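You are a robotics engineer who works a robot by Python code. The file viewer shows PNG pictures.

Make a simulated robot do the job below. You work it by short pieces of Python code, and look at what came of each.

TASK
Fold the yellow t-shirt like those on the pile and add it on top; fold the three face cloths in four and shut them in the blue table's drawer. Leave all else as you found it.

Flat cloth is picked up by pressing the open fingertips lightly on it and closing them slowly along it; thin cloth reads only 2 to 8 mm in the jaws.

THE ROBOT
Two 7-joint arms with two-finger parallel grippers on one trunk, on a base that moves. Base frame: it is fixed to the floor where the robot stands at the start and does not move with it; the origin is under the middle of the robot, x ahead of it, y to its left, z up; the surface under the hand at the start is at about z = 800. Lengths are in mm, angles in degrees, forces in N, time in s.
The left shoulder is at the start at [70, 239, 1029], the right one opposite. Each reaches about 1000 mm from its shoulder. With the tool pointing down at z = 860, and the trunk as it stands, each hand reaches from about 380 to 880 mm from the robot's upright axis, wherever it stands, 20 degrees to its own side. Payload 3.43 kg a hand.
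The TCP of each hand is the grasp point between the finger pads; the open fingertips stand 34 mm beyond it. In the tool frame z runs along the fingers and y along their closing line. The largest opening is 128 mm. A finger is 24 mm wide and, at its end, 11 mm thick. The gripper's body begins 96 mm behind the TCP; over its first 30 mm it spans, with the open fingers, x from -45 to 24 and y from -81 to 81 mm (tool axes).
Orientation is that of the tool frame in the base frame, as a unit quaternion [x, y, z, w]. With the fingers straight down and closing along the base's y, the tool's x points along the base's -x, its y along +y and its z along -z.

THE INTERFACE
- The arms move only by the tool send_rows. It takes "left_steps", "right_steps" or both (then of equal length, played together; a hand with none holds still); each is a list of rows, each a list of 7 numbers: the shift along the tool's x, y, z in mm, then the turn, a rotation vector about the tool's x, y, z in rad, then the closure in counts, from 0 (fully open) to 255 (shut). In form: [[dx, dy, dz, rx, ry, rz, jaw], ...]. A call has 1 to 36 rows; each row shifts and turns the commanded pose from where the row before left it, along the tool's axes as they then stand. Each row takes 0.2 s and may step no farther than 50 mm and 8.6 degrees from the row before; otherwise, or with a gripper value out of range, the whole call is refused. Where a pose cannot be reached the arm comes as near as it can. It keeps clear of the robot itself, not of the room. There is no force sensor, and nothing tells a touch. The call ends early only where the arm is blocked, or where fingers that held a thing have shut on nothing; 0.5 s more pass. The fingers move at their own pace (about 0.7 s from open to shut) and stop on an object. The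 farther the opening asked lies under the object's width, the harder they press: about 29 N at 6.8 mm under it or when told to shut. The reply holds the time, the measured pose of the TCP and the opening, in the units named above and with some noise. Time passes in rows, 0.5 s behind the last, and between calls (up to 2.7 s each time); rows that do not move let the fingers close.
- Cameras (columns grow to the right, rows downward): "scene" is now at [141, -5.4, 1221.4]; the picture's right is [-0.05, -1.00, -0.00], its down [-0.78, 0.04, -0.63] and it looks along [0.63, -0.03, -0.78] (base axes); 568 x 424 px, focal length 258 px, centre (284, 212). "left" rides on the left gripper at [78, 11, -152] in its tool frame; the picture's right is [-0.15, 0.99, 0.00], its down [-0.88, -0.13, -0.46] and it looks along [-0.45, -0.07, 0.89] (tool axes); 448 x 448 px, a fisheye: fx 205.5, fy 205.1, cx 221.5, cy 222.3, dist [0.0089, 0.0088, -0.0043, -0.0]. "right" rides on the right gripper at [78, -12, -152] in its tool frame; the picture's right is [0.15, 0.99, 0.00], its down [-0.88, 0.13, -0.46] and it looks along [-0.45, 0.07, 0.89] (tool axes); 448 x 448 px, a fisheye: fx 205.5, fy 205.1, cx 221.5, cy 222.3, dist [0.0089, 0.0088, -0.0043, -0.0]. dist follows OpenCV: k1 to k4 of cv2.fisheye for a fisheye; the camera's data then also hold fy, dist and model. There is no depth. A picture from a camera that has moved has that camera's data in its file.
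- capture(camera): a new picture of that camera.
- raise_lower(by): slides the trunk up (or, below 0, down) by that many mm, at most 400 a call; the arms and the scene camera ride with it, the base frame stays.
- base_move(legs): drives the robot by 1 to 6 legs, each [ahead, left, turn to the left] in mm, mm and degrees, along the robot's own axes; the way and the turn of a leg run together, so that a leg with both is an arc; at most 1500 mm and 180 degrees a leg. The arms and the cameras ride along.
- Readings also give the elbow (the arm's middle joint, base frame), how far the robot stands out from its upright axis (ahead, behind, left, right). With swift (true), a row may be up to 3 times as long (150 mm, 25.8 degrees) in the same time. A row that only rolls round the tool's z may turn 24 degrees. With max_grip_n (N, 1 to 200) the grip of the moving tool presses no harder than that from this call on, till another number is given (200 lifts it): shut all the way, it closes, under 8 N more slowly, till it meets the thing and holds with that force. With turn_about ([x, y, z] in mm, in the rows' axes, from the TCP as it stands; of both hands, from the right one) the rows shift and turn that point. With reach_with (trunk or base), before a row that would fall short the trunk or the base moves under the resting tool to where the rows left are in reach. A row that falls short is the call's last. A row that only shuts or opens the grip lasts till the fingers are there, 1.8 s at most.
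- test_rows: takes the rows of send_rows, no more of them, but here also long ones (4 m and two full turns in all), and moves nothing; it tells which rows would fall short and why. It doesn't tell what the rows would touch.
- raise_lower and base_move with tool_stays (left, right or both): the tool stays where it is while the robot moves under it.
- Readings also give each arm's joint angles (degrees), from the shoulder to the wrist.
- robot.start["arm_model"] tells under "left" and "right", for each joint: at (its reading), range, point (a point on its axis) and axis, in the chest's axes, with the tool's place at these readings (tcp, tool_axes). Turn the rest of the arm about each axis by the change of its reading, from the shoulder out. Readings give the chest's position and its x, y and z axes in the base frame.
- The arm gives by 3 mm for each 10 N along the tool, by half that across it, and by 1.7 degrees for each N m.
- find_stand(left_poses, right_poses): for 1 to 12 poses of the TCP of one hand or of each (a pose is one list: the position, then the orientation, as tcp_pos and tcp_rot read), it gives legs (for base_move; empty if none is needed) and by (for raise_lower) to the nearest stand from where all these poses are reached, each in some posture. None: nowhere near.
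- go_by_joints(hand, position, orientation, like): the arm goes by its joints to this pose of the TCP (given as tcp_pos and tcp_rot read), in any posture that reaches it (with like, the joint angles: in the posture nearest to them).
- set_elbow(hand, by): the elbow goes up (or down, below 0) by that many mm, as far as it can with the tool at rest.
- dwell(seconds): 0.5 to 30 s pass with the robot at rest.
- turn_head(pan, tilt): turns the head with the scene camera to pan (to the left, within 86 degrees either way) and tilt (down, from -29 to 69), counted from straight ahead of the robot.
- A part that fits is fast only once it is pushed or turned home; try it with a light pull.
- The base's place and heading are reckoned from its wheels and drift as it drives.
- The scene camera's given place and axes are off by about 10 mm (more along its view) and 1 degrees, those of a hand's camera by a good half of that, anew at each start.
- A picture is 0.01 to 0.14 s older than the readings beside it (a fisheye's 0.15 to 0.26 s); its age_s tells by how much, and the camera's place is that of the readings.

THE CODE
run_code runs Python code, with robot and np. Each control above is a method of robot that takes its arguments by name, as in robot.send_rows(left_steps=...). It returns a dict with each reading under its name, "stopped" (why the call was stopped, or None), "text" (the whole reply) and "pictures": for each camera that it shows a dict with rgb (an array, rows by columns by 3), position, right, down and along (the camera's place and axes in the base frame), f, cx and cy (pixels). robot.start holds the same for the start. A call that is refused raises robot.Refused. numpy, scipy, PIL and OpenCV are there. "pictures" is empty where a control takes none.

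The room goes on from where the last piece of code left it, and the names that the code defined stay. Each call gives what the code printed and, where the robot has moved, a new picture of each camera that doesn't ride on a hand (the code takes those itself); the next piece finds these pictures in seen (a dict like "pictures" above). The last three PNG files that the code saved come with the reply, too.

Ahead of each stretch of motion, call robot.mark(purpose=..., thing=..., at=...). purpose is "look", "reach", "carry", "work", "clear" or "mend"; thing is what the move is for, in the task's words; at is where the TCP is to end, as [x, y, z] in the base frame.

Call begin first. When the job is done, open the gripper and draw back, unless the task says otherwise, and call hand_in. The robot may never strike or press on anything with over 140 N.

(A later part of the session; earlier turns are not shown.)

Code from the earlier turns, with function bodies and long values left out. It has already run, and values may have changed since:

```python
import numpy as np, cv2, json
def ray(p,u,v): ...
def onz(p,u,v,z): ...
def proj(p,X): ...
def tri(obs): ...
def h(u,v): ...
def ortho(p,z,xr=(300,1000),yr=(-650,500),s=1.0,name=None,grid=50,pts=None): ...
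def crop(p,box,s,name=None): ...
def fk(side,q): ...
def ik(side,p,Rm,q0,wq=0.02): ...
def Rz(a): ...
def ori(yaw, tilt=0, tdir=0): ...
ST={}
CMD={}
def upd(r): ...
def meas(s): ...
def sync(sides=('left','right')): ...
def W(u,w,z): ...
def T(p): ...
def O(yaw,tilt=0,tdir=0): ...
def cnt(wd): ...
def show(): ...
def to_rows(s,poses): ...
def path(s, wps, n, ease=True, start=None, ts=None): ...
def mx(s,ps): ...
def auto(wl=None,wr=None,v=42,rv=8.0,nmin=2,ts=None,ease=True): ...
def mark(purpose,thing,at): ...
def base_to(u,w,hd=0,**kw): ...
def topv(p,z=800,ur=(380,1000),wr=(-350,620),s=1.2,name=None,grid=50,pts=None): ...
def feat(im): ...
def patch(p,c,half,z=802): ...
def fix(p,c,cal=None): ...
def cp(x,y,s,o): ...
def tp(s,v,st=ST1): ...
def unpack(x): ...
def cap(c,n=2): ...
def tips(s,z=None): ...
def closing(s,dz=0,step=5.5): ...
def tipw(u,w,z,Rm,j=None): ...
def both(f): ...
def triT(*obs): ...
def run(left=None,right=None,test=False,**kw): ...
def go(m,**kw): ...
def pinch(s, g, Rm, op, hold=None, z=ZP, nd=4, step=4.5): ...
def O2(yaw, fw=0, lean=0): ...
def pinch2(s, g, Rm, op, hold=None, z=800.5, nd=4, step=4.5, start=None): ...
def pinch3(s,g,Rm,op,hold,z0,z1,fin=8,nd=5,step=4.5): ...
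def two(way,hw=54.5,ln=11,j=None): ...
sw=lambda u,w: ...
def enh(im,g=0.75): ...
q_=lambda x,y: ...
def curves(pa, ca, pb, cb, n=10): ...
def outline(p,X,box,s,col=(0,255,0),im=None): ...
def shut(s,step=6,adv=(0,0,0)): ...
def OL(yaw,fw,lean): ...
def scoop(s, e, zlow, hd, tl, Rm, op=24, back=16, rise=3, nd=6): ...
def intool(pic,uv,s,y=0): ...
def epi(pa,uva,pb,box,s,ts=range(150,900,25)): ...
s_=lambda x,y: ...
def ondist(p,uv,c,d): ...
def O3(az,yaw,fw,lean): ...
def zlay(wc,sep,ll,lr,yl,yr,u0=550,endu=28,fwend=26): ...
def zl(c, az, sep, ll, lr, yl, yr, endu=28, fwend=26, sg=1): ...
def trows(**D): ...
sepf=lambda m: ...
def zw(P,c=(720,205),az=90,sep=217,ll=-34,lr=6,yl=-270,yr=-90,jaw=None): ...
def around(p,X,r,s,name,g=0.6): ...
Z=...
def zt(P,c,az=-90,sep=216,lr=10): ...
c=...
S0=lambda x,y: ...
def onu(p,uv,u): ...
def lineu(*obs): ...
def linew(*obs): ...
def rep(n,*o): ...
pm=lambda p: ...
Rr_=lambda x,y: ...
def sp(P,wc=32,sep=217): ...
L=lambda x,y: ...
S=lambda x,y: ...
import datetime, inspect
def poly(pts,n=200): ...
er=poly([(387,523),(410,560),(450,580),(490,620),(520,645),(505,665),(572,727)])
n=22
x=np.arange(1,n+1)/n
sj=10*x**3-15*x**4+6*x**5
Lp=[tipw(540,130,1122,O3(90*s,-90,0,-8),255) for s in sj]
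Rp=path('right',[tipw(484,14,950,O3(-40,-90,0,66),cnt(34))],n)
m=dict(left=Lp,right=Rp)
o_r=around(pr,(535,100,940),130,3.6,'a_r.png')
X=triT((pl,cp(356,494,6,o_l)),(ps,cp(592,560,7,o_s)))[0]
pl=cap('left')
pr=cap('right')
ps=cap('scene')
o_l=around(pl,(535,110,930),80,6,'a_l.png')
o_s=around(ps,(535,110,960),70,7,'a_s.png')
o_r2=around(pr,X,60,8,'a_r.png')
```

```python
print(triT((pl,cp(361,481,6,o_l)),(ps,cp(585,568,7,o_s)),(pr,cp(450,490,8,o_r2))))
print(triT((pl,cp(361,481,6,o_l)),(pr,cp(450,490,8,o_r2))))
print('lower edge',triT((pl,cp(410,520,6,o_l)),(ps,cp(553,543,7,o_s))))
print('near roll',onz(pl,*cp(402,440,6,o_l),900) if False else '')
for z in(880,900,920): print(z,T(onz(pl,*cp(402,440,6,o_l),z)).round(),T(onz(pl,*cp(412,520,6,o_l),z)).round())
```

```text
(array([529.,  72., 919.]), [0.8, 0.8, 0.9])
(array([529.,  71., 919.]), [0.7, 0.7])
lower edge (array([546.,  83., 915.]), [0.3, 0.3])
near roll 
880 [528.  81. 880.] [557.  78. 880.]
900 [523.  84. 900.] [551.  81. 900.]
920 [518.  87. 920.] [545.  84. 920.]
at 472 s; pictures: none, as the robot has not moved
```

```python
Rg=O3(-52,-90,0,70); zt=T(Rg[:,2]); print(zt)
lat=np.array([zt[1],-zt[0],0]); lat/=np.linalg.norm(lat); print(lat)
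Cn=np.array([530.5,70.5,919]); G=Cn+[0,0,6]+16*zt+5*lat; print(G)
m=auto(wr=[tipw(*(G-40*zt),Rg,cnt(27)),tipw(*(G-8*zt),Rg,cnt(27))],v=14)
print(len(m['right']))
mark('reach','purple face cloth, second corner',tipw(*G,Rg)[0])
go(m)
pl=cap('left');pr=cap('right');ps=cap('scene')
o_l=around(pl,Cn,45,10,'a_l.png')
o_s=around(ps,Cn,40,10,'a_s.png')
o_r=around(pr,Cn,60,8,'a_r.png')
```

```text
[ 0.74048789  0.57853255 -0.34202014]
[ 0.61566148 -0.78801075  0.        ]
[545.42611362  75.81646696 919.52767771]
10
at 475 s; pictures: scene, a_l.png, a_s.png, a_r.png
```

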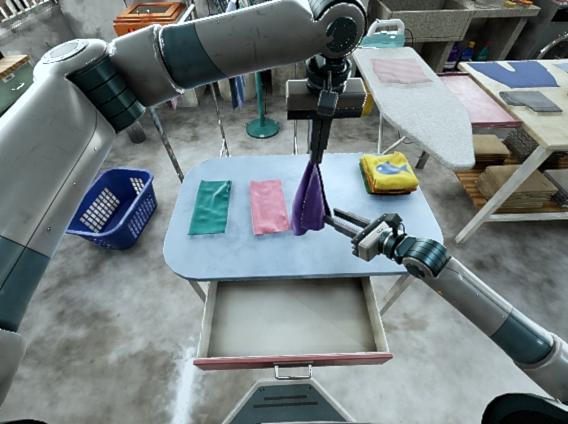

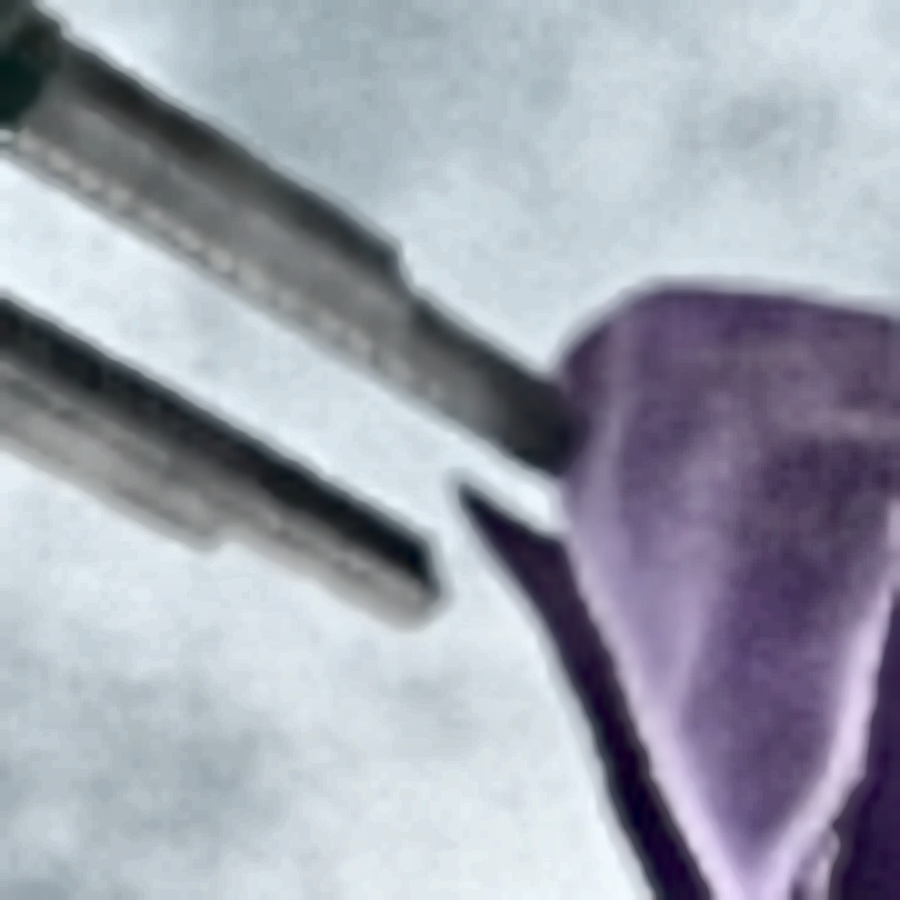

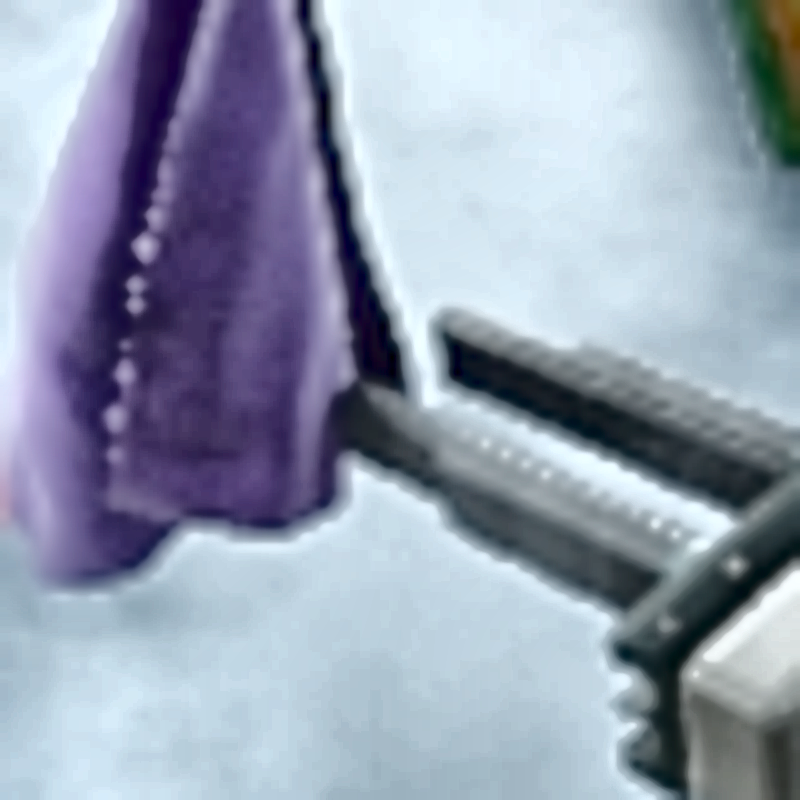

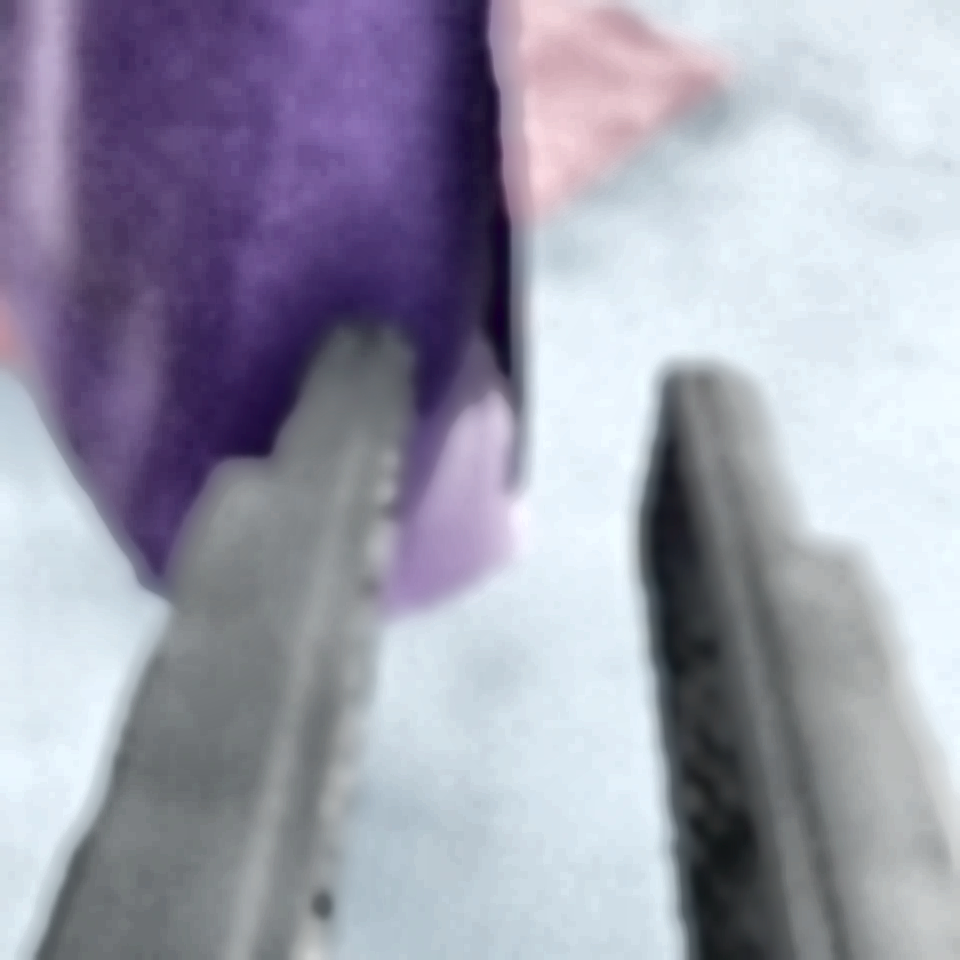

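```python
X,e=triT((pl,cp(457,480,10,o_l)),(pr,cp(515,495,8,o_r))); print(X,e)
tp=np.mean(tips('right'),0); print(tp,'depth',(tp-X)@zt,'lat',(tp-X)@lat,'up',(tp-X)@T(Rg[:,0]))
adv=np.clip(17-(tp-X)@zt,5,13)*zt
r=go(dict(right=shut('right',step=4.5,adv=adv)+[(CMD['right'][0]+W(*adv),Rg,255)]))
print(ST['right_width'],ST['left_width'])
pl=cap('left');pr=cap('right');ps=cap('scene')
o_l=around(pl,Cn,45,10,'a_l.png')
o_s=around(ps,Cn,40,10,'a_s.png')
o_r=around(pr,Cn,60,8,'a_r.png')
```

```text
[534.  69. 917.] [0.7, 0.7]
[540.15238611  72.46870505 923.7862449 ] depth 4.241493719221545 lat 1.0544102294518032 up 8.765548443607056
1.9 1.9
at 476 s; pictures: scene, a_l.png, a_s.png, a_r.png
```

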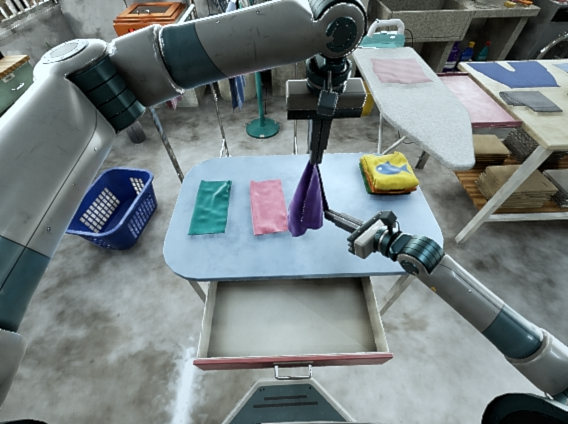

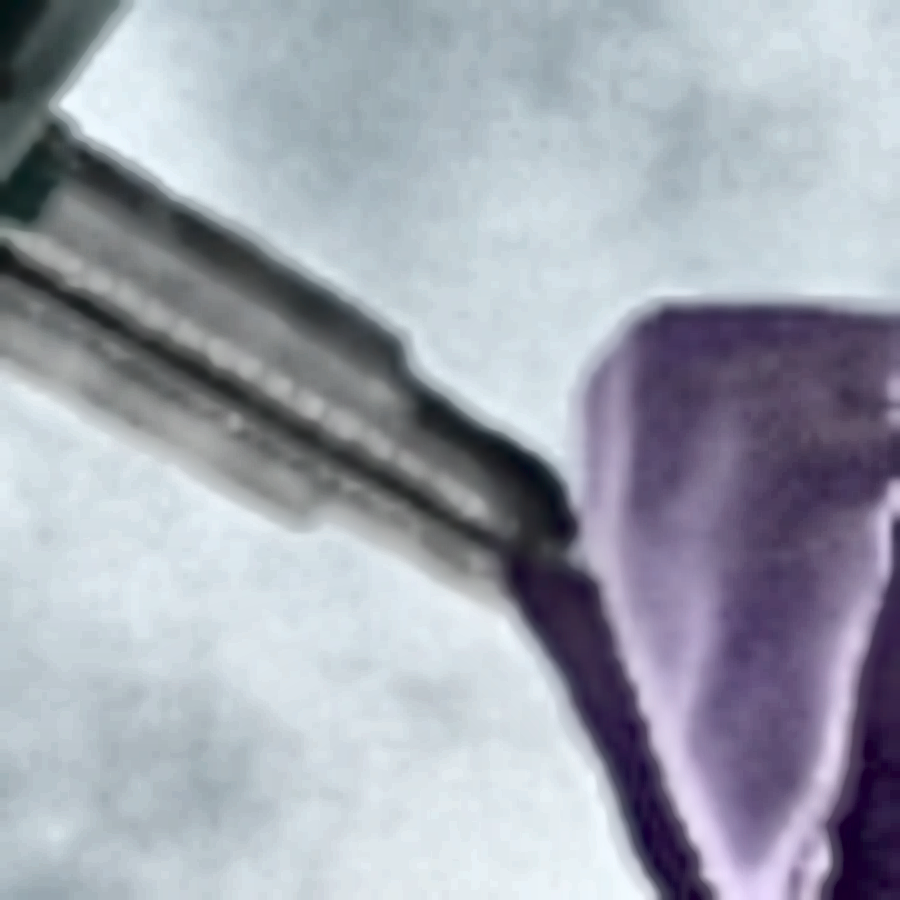

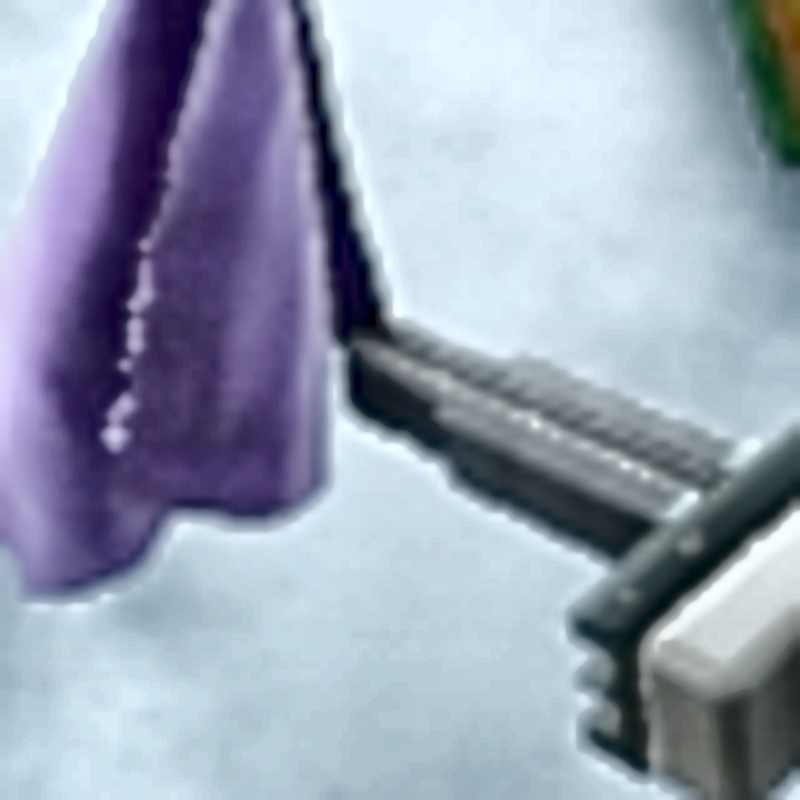

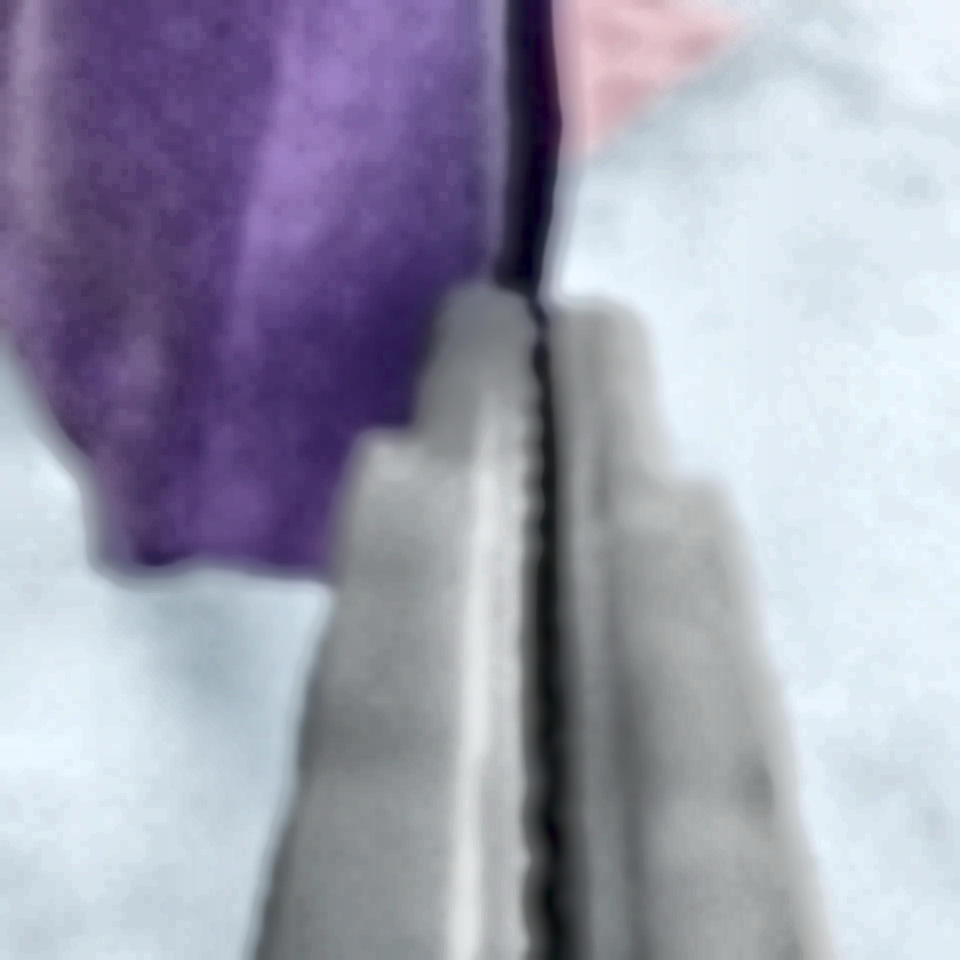

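```python
L0=np.array([540,130,1122.]); R0=T(CMD['right'][0]+34*CMD['right'][1][:,2]); d0=R0-L0; s0=np.linalg.norm(d0); d0/=s0; d1=np.array([0,-1,0.])
ang=np.arccos(d0@d1)
n=24; x=np.arange(1,n+1)/n; sj=10*x**3-15*x**4+6*x**5
sjr=np.sin(x*np.pi/2)**2
L1=np.array([495,140,1085.])
Lp=[];Rp=[]
for s,q in zip(sj,sjr):
    Lt=L0+(L1-L0)*np.array([s,s,s**2]); d=(np.sin((1-q)*ang)*d0+np.sin(q*ang)*d1)/np.sin(ang); sep=s0+(218-s0)*q-12*np.sin(np.pi*q)
    Lp.append(tipw(*Lt,O3(90*(1-q),-90,-8*q,-8-4*q),255)); Rp.append(tipw(*(Lt+d*sep),O3(-52*(1-q),-90,-8*q,70-62*q),255))
m=dict(left=Lp,right=Rp); print(mx('left',Lp),mx('right',Rp),sepf(m),trows(**m))
# clearance between right camera and left hand
cl=[]
for a,b in zip(Lp,Rp):
    cam=b[0]+b[1]@np.array([78,-12,-152]); pts=[a[0]+a[1]@np.array([xx,yy,zz]) for xx in(-45,24) for yy in(-81,0,81) for zz in(-96,-126,-170)]+[a[0]+a[1][:,2]*zz for zz in(34,0,-50)]
    cl.append(min(np.linalg.norm(cam-p_) for p_ in pts))
print(np.round(cl))
```

```text
(np.float64(4.510639018501496), np.float64(5.8856234471492295)) (np.float64(15.982975763117519), np.float64(5.495265267405662)) [211. 210. 210. 209. 208. 206. 205. 204. 203. 202. 202. 202. 203. 204.
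 206. 208. 210. 212. 213. 215. 216. 217. 218. 218.] OK
[188. 188. 189. 189. 191. 188. 186. 185. 175. 168. 164. 163. 163. 166.
 168. 171. 173. 174. 172. 168. 165. 162. 160. 159.]
at 476 s; pictures: scene
```

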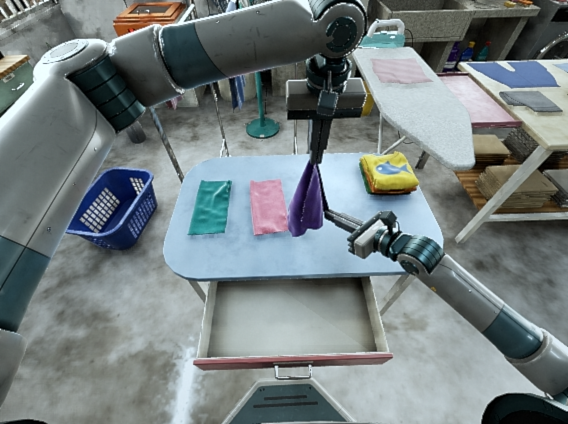

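```python
mark('work','spread the purple face cloth for folding',Lp[-1][0])
go(m); upd(robot.dwell(seconds=1.5))
print(ST['left_width'],ST['right_width'])
pl=cap('left');pr=cap('right');ps=cap('scene')
o_s=around(ps,(495,31,970),85,5.5,'a_s.png')
o_l=around(pl,(495,31,960),130,3.6,'a_l.png')
o_r=around(pr,(495,31,960),150,3,'a_r.png')
print(o_s,o_l,o_r)
```

```text
1.9 1.8
(265, 131) (107, 88) (93, -31)
at 484 s; pictures: scene, a_s.png, a_l.png, a_r.png
```

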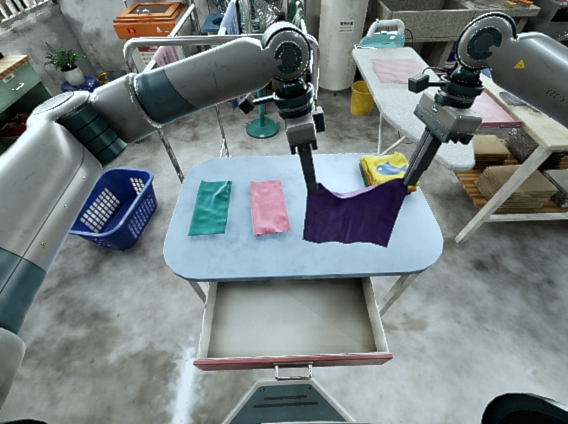

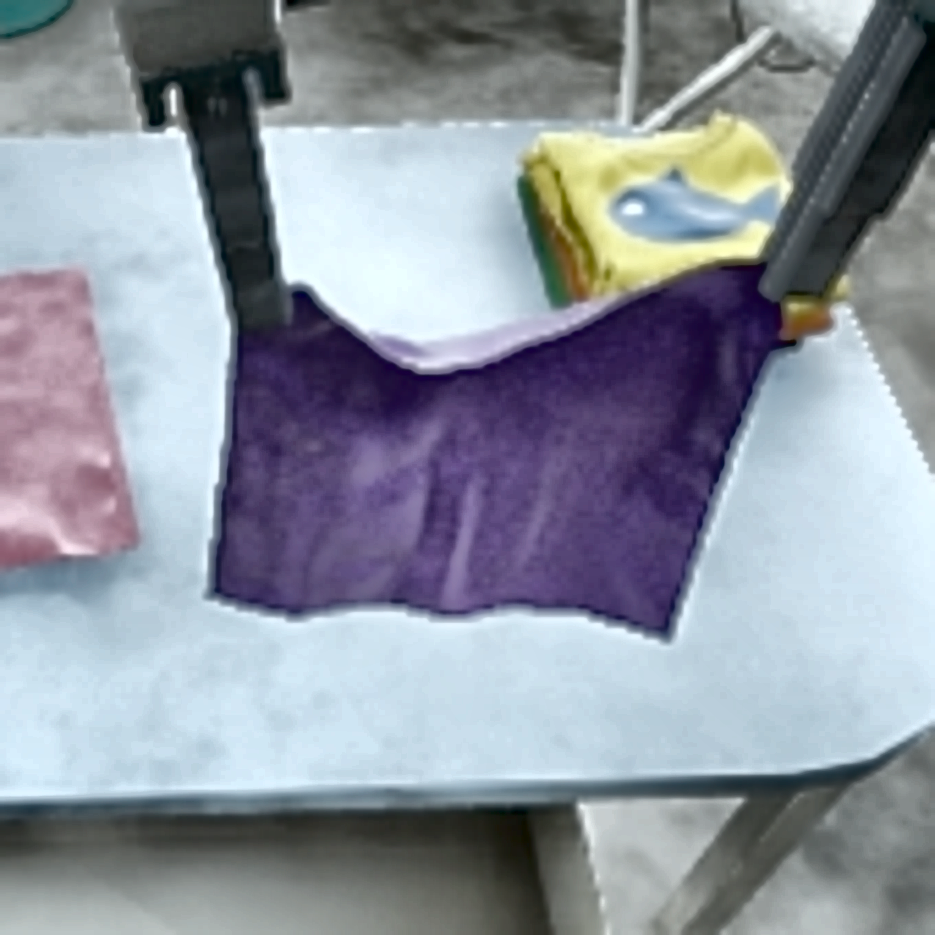

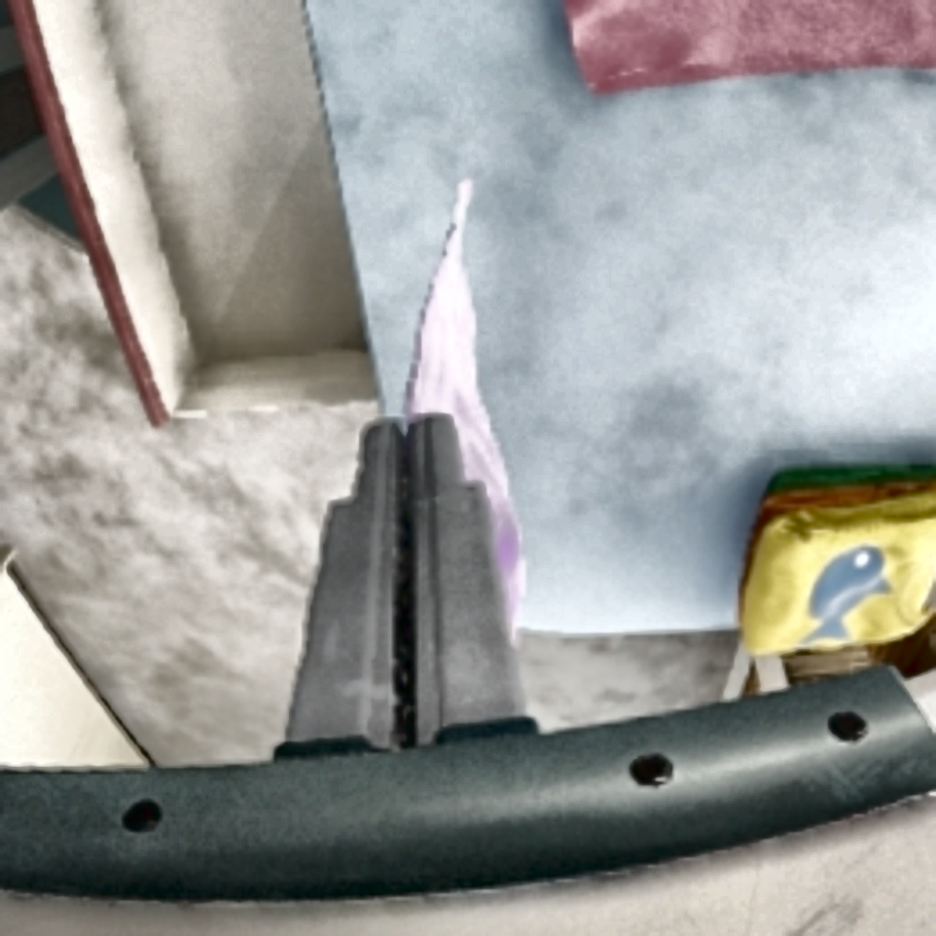

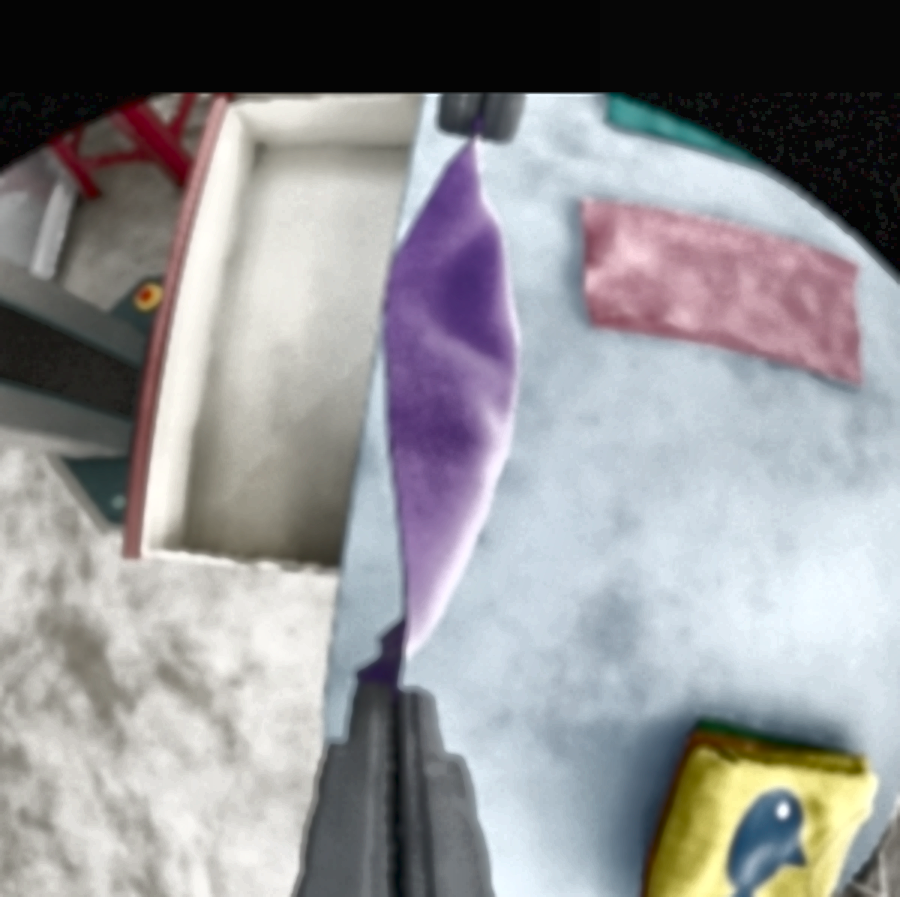

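```python
A,e=triT((ps,cp(210,597,5.5,o_s)),(pl,cp(466,180,3.6,o_l))); print('low left',A,e)
B,e=triT((ps,cp(671,638,5.5,o_s)),(pr,cp(358,677,3,o_r))); print('low right',B,e,np.linalg.norm(A-B))
top_s=[(300,286),(335,313),(375,350),(430,372),(500,355),(570,322),(640,287),(700,265),(765,260)]
er=poly([(478,120),(472,140),(430,205),(392,265),(385,320),(388,420),(400,520),(406,620),(402,690)])
P=[]
for q in top_s:
    res=[triT((ps,cp(*q,5.5,o_s)),(pr,cp(*e_,3,o_r))) for e_ in er]
    k=np.argmin([r[1][0] for r in res]); print(q,er[k].round(),res[k]); P.append(res[k][0])
print(np.mean(tips('left'),0),np.mean(tips('right'),0))
```

```text
low left [502. 150. 861.] [0.0, 0.0]
low right [456. -97. 870.] [15.2, 15.2] 251.40803487557832
(300, 286) [478. 120.] (array([ 497.,  125., 1095.]), [0.2, 0.2])
(335, 313) [456. 165.] (array([ 491.,  111., 1085.]), [0.0, 0.0])
(375, 350) [422. 218.] (array([ 481.,   94., 1073.]), [0.0, 0.0])
(430, 372) [391. 275.] (array([ 473.,   73., 1067.]), [0.0, 0.0])
(500, 355) [386. 341.] (array([ 475.,   45., 1073.]), [0.2, 0.2])
(570, 322) [388. 413.] (array([ 481.,   17., 1084.]), [0.1, 0.1])
(640, 287) [397. 499.] (array([ 489.,  -10., 1094.]), [0.1, 0.1])
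(700, 265) [404. 582.] (array([ 495.,  -34., 1100.]), [0.2, 0.2])
(765, 260) [403. 681.] (array([ 498.,  -63., 1098.]), [0.0, 0.0])
[ 495.20725387  139.41414814 1083.94665115] [ 496.29234389  -76.62621217 1085.94576011]
at 484 s; pictures: none, as the robot has not moved
```

```python
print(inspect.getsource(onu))
for u in(485,495,505): print(u,onu(ps,*cp(671,638,5.5,o_s),u))
c=(500,24)
Pway=[(-8,1050,-12),(5,1022,-14),(50,978,-16),(112,925,-16),(142,900,-12)]
Z=zw(Pway,c=c,az=0,sep=228,ll=-20,lr=7,yl=-90,yr=-90)
m=auto(**Z,v=20); print(len(m['left']),sepf(m),trows(**m))
Pb=[(112,902,3),(74,880,12),(43,845,21),(21,815,25)]
Zb=zw(Pb,c=c,az=0,sep=228,ll=-20,lr=7,yl=-90,yr=-90)
mb=dict(left=m['left']+path('left',Zb['wl'],12,start=m['left'][-1]),right=m['right']+path('right',Zb['wr'],12,start=m['right'][-1]))
print(trows(**mb))
```

```text
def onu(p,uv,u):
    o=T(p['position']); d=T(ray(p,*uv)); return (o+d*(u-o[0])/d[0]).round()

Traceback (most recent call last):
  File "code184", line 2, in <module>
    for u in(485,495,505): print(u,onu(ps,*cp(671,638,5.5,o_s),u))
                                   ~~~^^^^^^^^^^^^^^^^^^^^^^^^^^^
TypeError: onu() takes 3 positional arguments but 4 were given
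at 484 s; pictures: none, as the robot has not moved
```

```python
for u in(485,495,505): print(u,onu(ps,cp(671,638,5.5,o_s),u))
c=(500,24)
Pway=[(-8,1050,-12),(5,1022,-14),(50,978,-16),(112,925,-16),(142,900,-12)]
Z=zw(Pway,c=c,az=0,sep=228,ll=-20,lr=7,yl=-90,yr=-90)
m=auto(**Z,v=20); print(len(m['left']),sepf(m),trows(**m))
Pb=[(112,902,3),(74,880,12),(43,845,21),(21,815,25)]
Zb=zw(Pb,c=c,az=0,sep=228,ll=-20,lr=7,yl=-90,yr=-90)
mb=dict(left=m['left']+path('left',Zb['wl'],12,start=m['left'][-1]),right=m['right']+path('right',Zb['wr'],12,start=m['right'][-1]))
print(trows(**mb))
```

```text
485 [ 485. -103.  825.]
495 [ 495. -111.  807.]
505 [ 505. -119.  790.]
17 [220. 224. 229. 228. 228. 228. 228. 228. 228. 228. 228. 228. 228. 228.
 228. 228. 228.] OK
OK
at 484 s; pictures: scene
```

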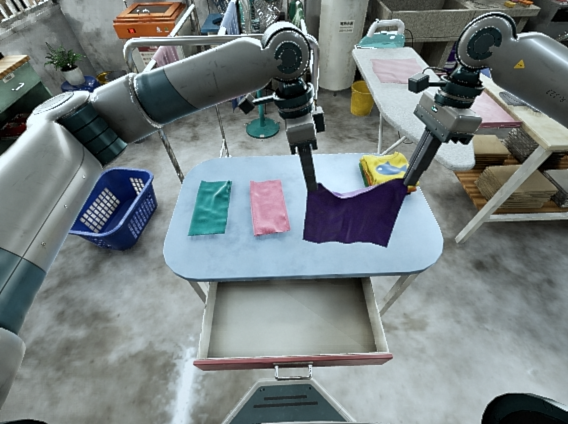

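```python
mark('work','fold the purple face cloth in half',m['left'][-1][0])
go(m)
print(ST['left_width'],ST['right_width'])
pl=cap('left');pr=cap('right');ps=cap('scene')
o_s=around(ps,(570,24,830),70,6.5,'a_s.png')
topv(pl,801,(420,720),(-160,220),2.4,'a_l.png')
topv(pr,801,(420,720),(-160,220),2.4,'a_r.png')
print(o_s)
```

```text
1.9 1.8
(269, 154)
at 488 s; pictures: scene, a_s.png, a_l.png, a_r.png
```

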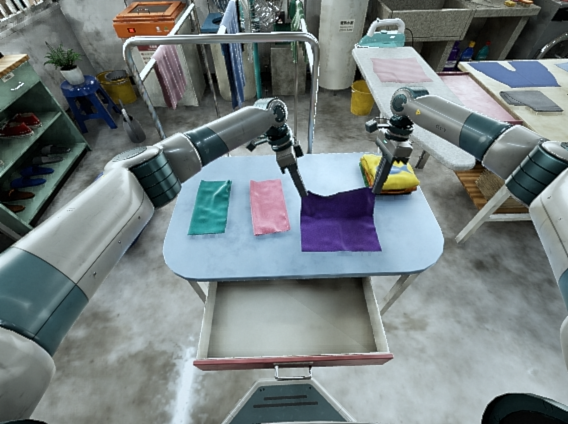

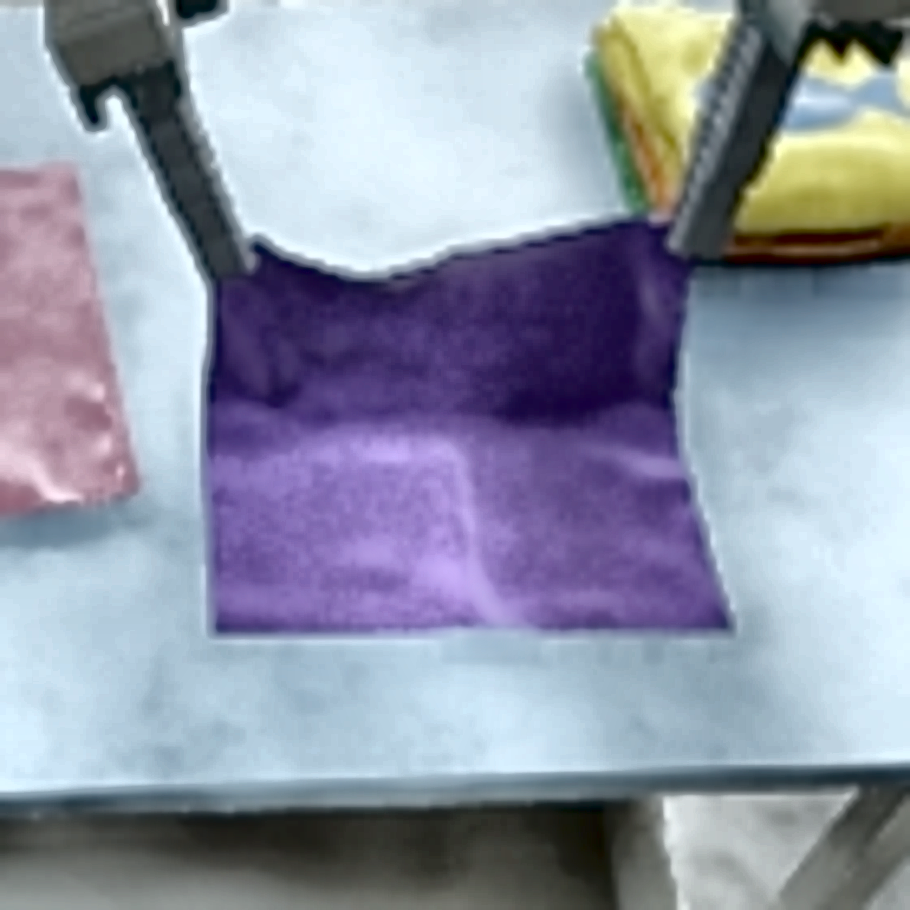

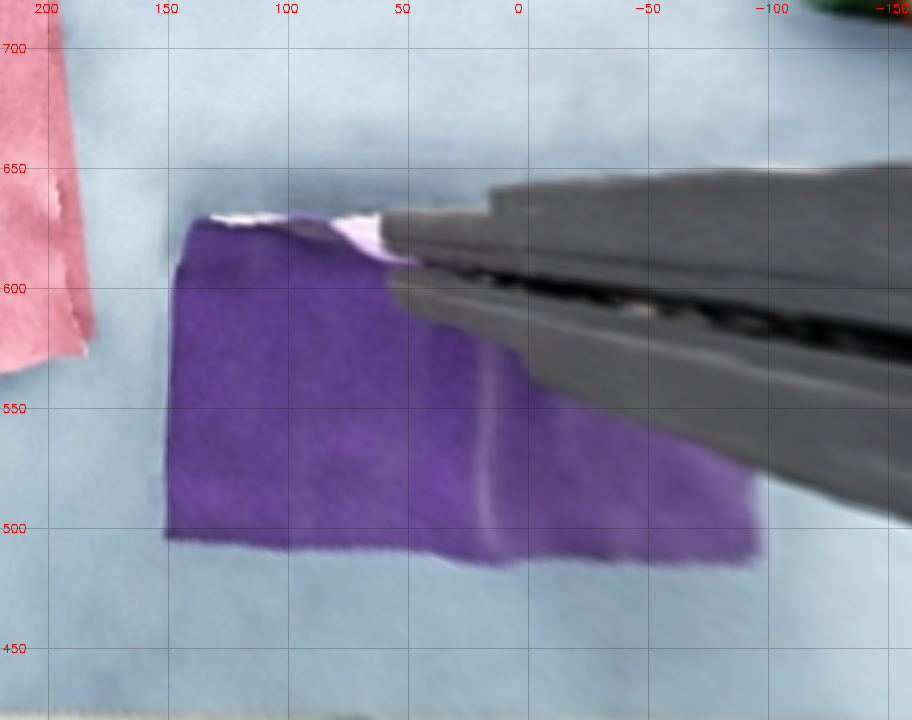

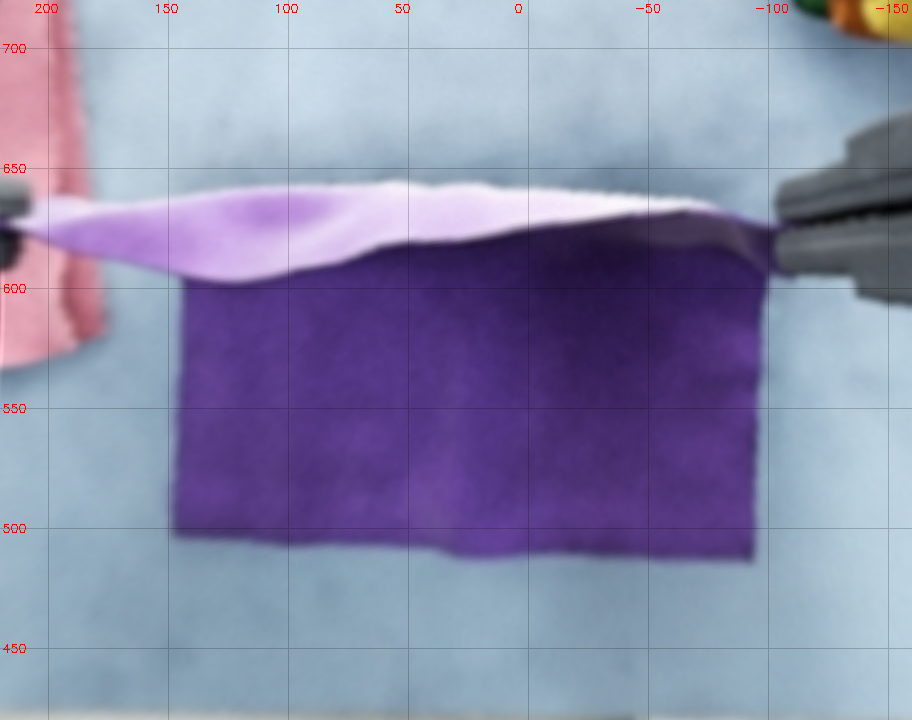

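```python
c=(491,26.5); az=-2.3
Pb=[(114,902,3),(74,880,12),(43,845,21),(21,815,25)]
Zb=zw(Pb,c=c,az=az,sep=228,ll=-20,lr=7,yl=-90,yr=-90)
m=auto(**Zb,v=18); print(len(m['left']),sepf(m))
mark('work','fold the purple face cloth in half',m['left'][-1][0])
go(m)
print(ST['left_width'],ST['right_width'])
pl=cap('left');pr=cap('right');ps=cap('scene')
o_s=around(ps,(550,24,810),60,7.5,'a_s.png')
topv(pl,802,(420,720),(-160,220),2.4,'a_l.png')
topv(pr,802,(420,720),(-160,220),2.4,'a_r.png')
print(o_s)
```

```text
16 [228. 228. 228. 228. 228. 228. 228. 228. 228. 228. 228. 228. 228. 228.
 228. 228.]
1.9 1.8
(279, 172)
at 492 s; pictures: scene, a_s.png, a_l.png, a_r.png
```

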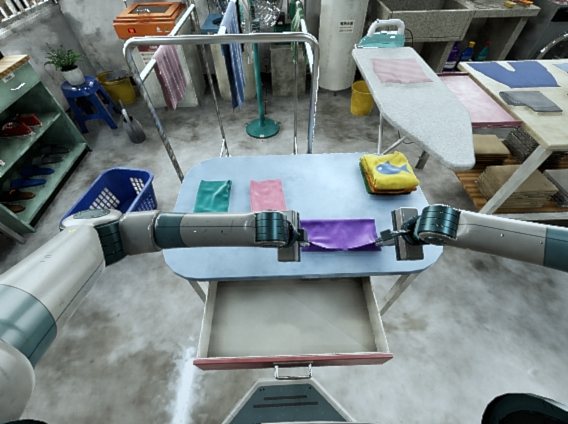

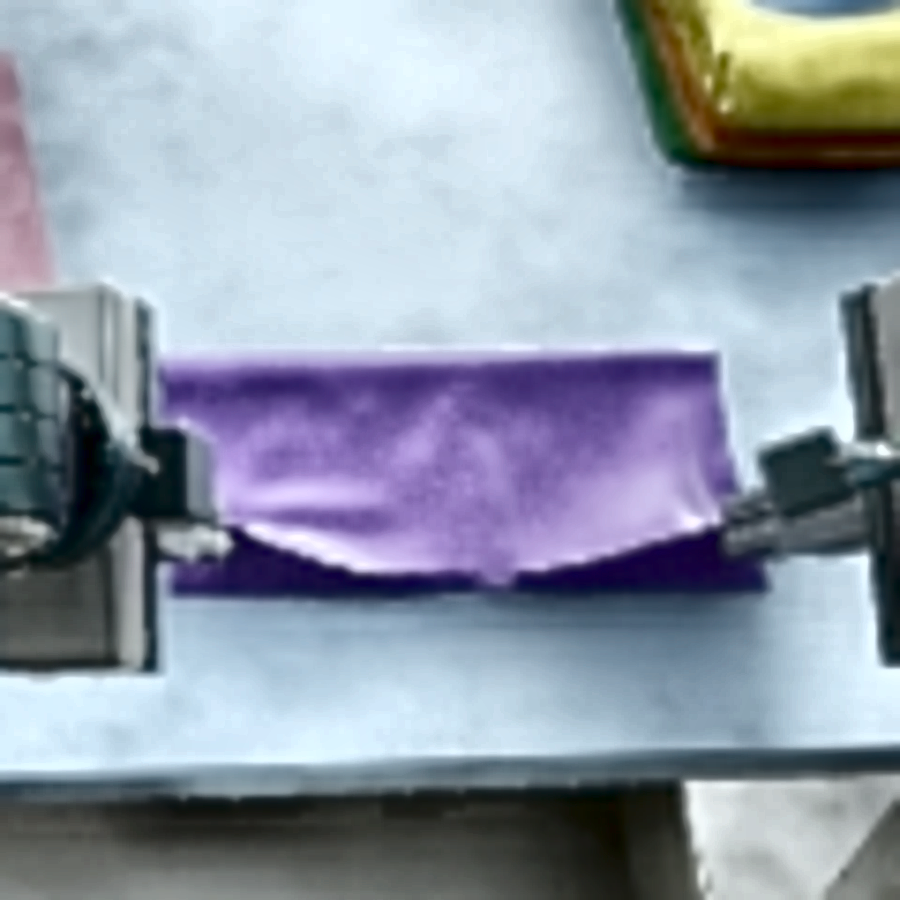

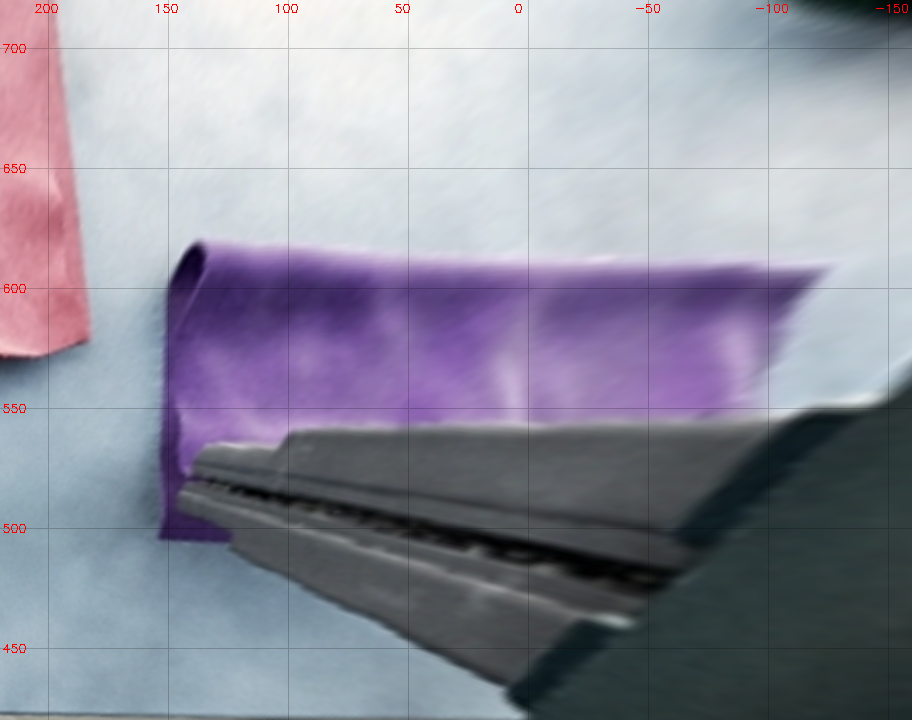

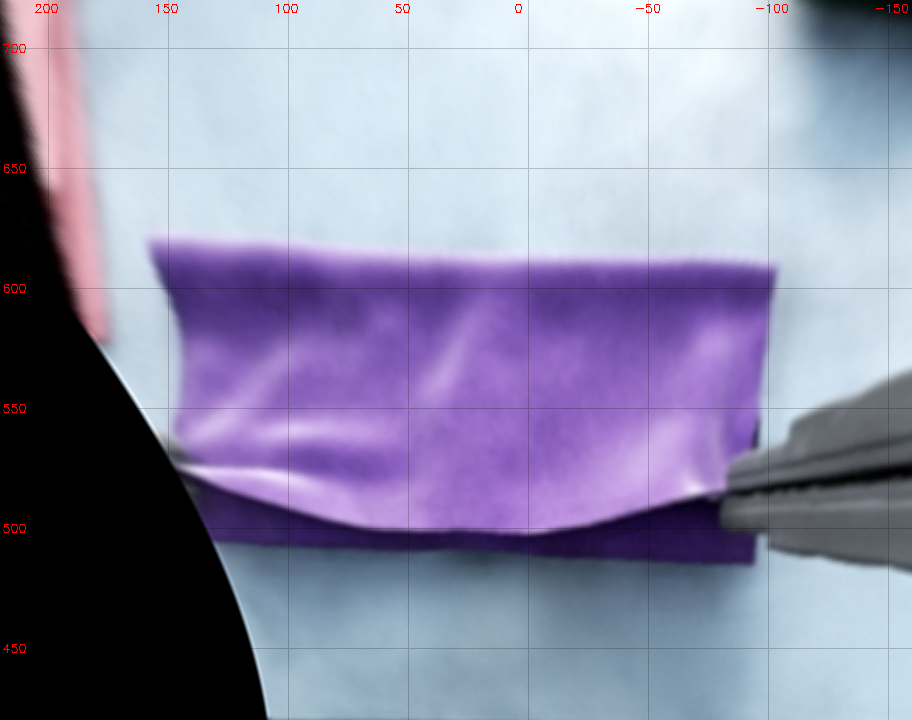

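```python
def zwj(P,jaws):
    Z=zw(P,c=c,az=az,sep=229,ll=-20,lr=7,yl=-90,yr=-90)
    return {k:[(a,b,j) for (a,b,_),j in zip(v,jaws)] for k,v in Z.items()}
Z=zwj([(17,815,26),(15,815,27),(14,817,27),(11,820,28),(6,823,28),(-3,829,28),(-14,843,27)],[255,255,cnt(10),cnt(18),cnt(18),cnt(18),cnt(18)])
m1=dict(left=Z['wl'],right=Z['wr'])
# right goes on above the strip's middle, left toward the pink cloth
wr=[tipw(478,-70,885,O2(-75,20,6),cnt(30)),tipw(535,15,900,O2(-10,2,0),cnt(56)),tipw(549,26,880,O2(-2,0,0),cnt(56))]
wl=[tipw(490,160,890,O2(-90,22,-16),cnt(30)),tipw(600,300,945,O2(-86,10,-4),cnt(56)),tipw(660,320,950,O2(-85,5,0),cnt(56))]
m=dict(left=m1['left']+path('left',wl,16,start=m1['left'][-1]),right=m1['right']+path('right',wr,16,start=m1['right'][-1]))
print(mx('left',m['left']),mx('right',m['right']),trows(**m),sepf(m))
```

```text
(np.float64(25.91742524375729), np.float64(3.013231583825191)) (np.float64(19.467092459043858), np.float64(6.853395680848269)) OK [229. 229. 229. 229. 229. 229. 229. 229. 229. 231. 234. 241. 251. 263.
 277. 289. 301. 309. 314. 317. 319. 321. 322.]
at 492 s; pictures: scene
```

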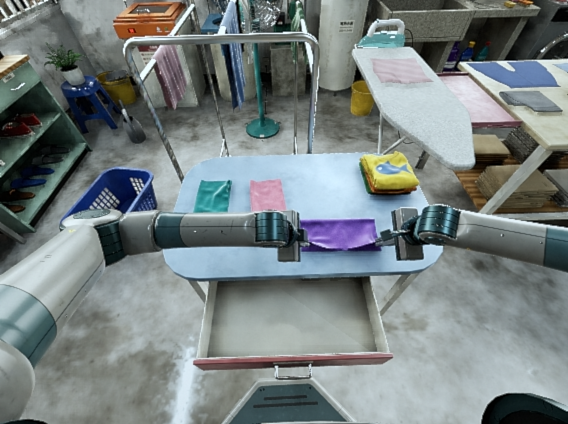

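```python
mark('clear','purple face cloth',m1['left'][-1][0])
go(m1)
pl=cap('left');pr=cap('right');ps=cap('scene')
o_s=around(ps,(550,24,810),60,7.5,'a_s.png')
topv(pl,803,(420,720),(-160,220),2.4,'a_l.png')
topv(pr,803,(420,720),(-160,220),2.4,'a_r.png')
```

```text
at 494 s; pictures: scene, a_s.png, a_l.png, a_r.png
```

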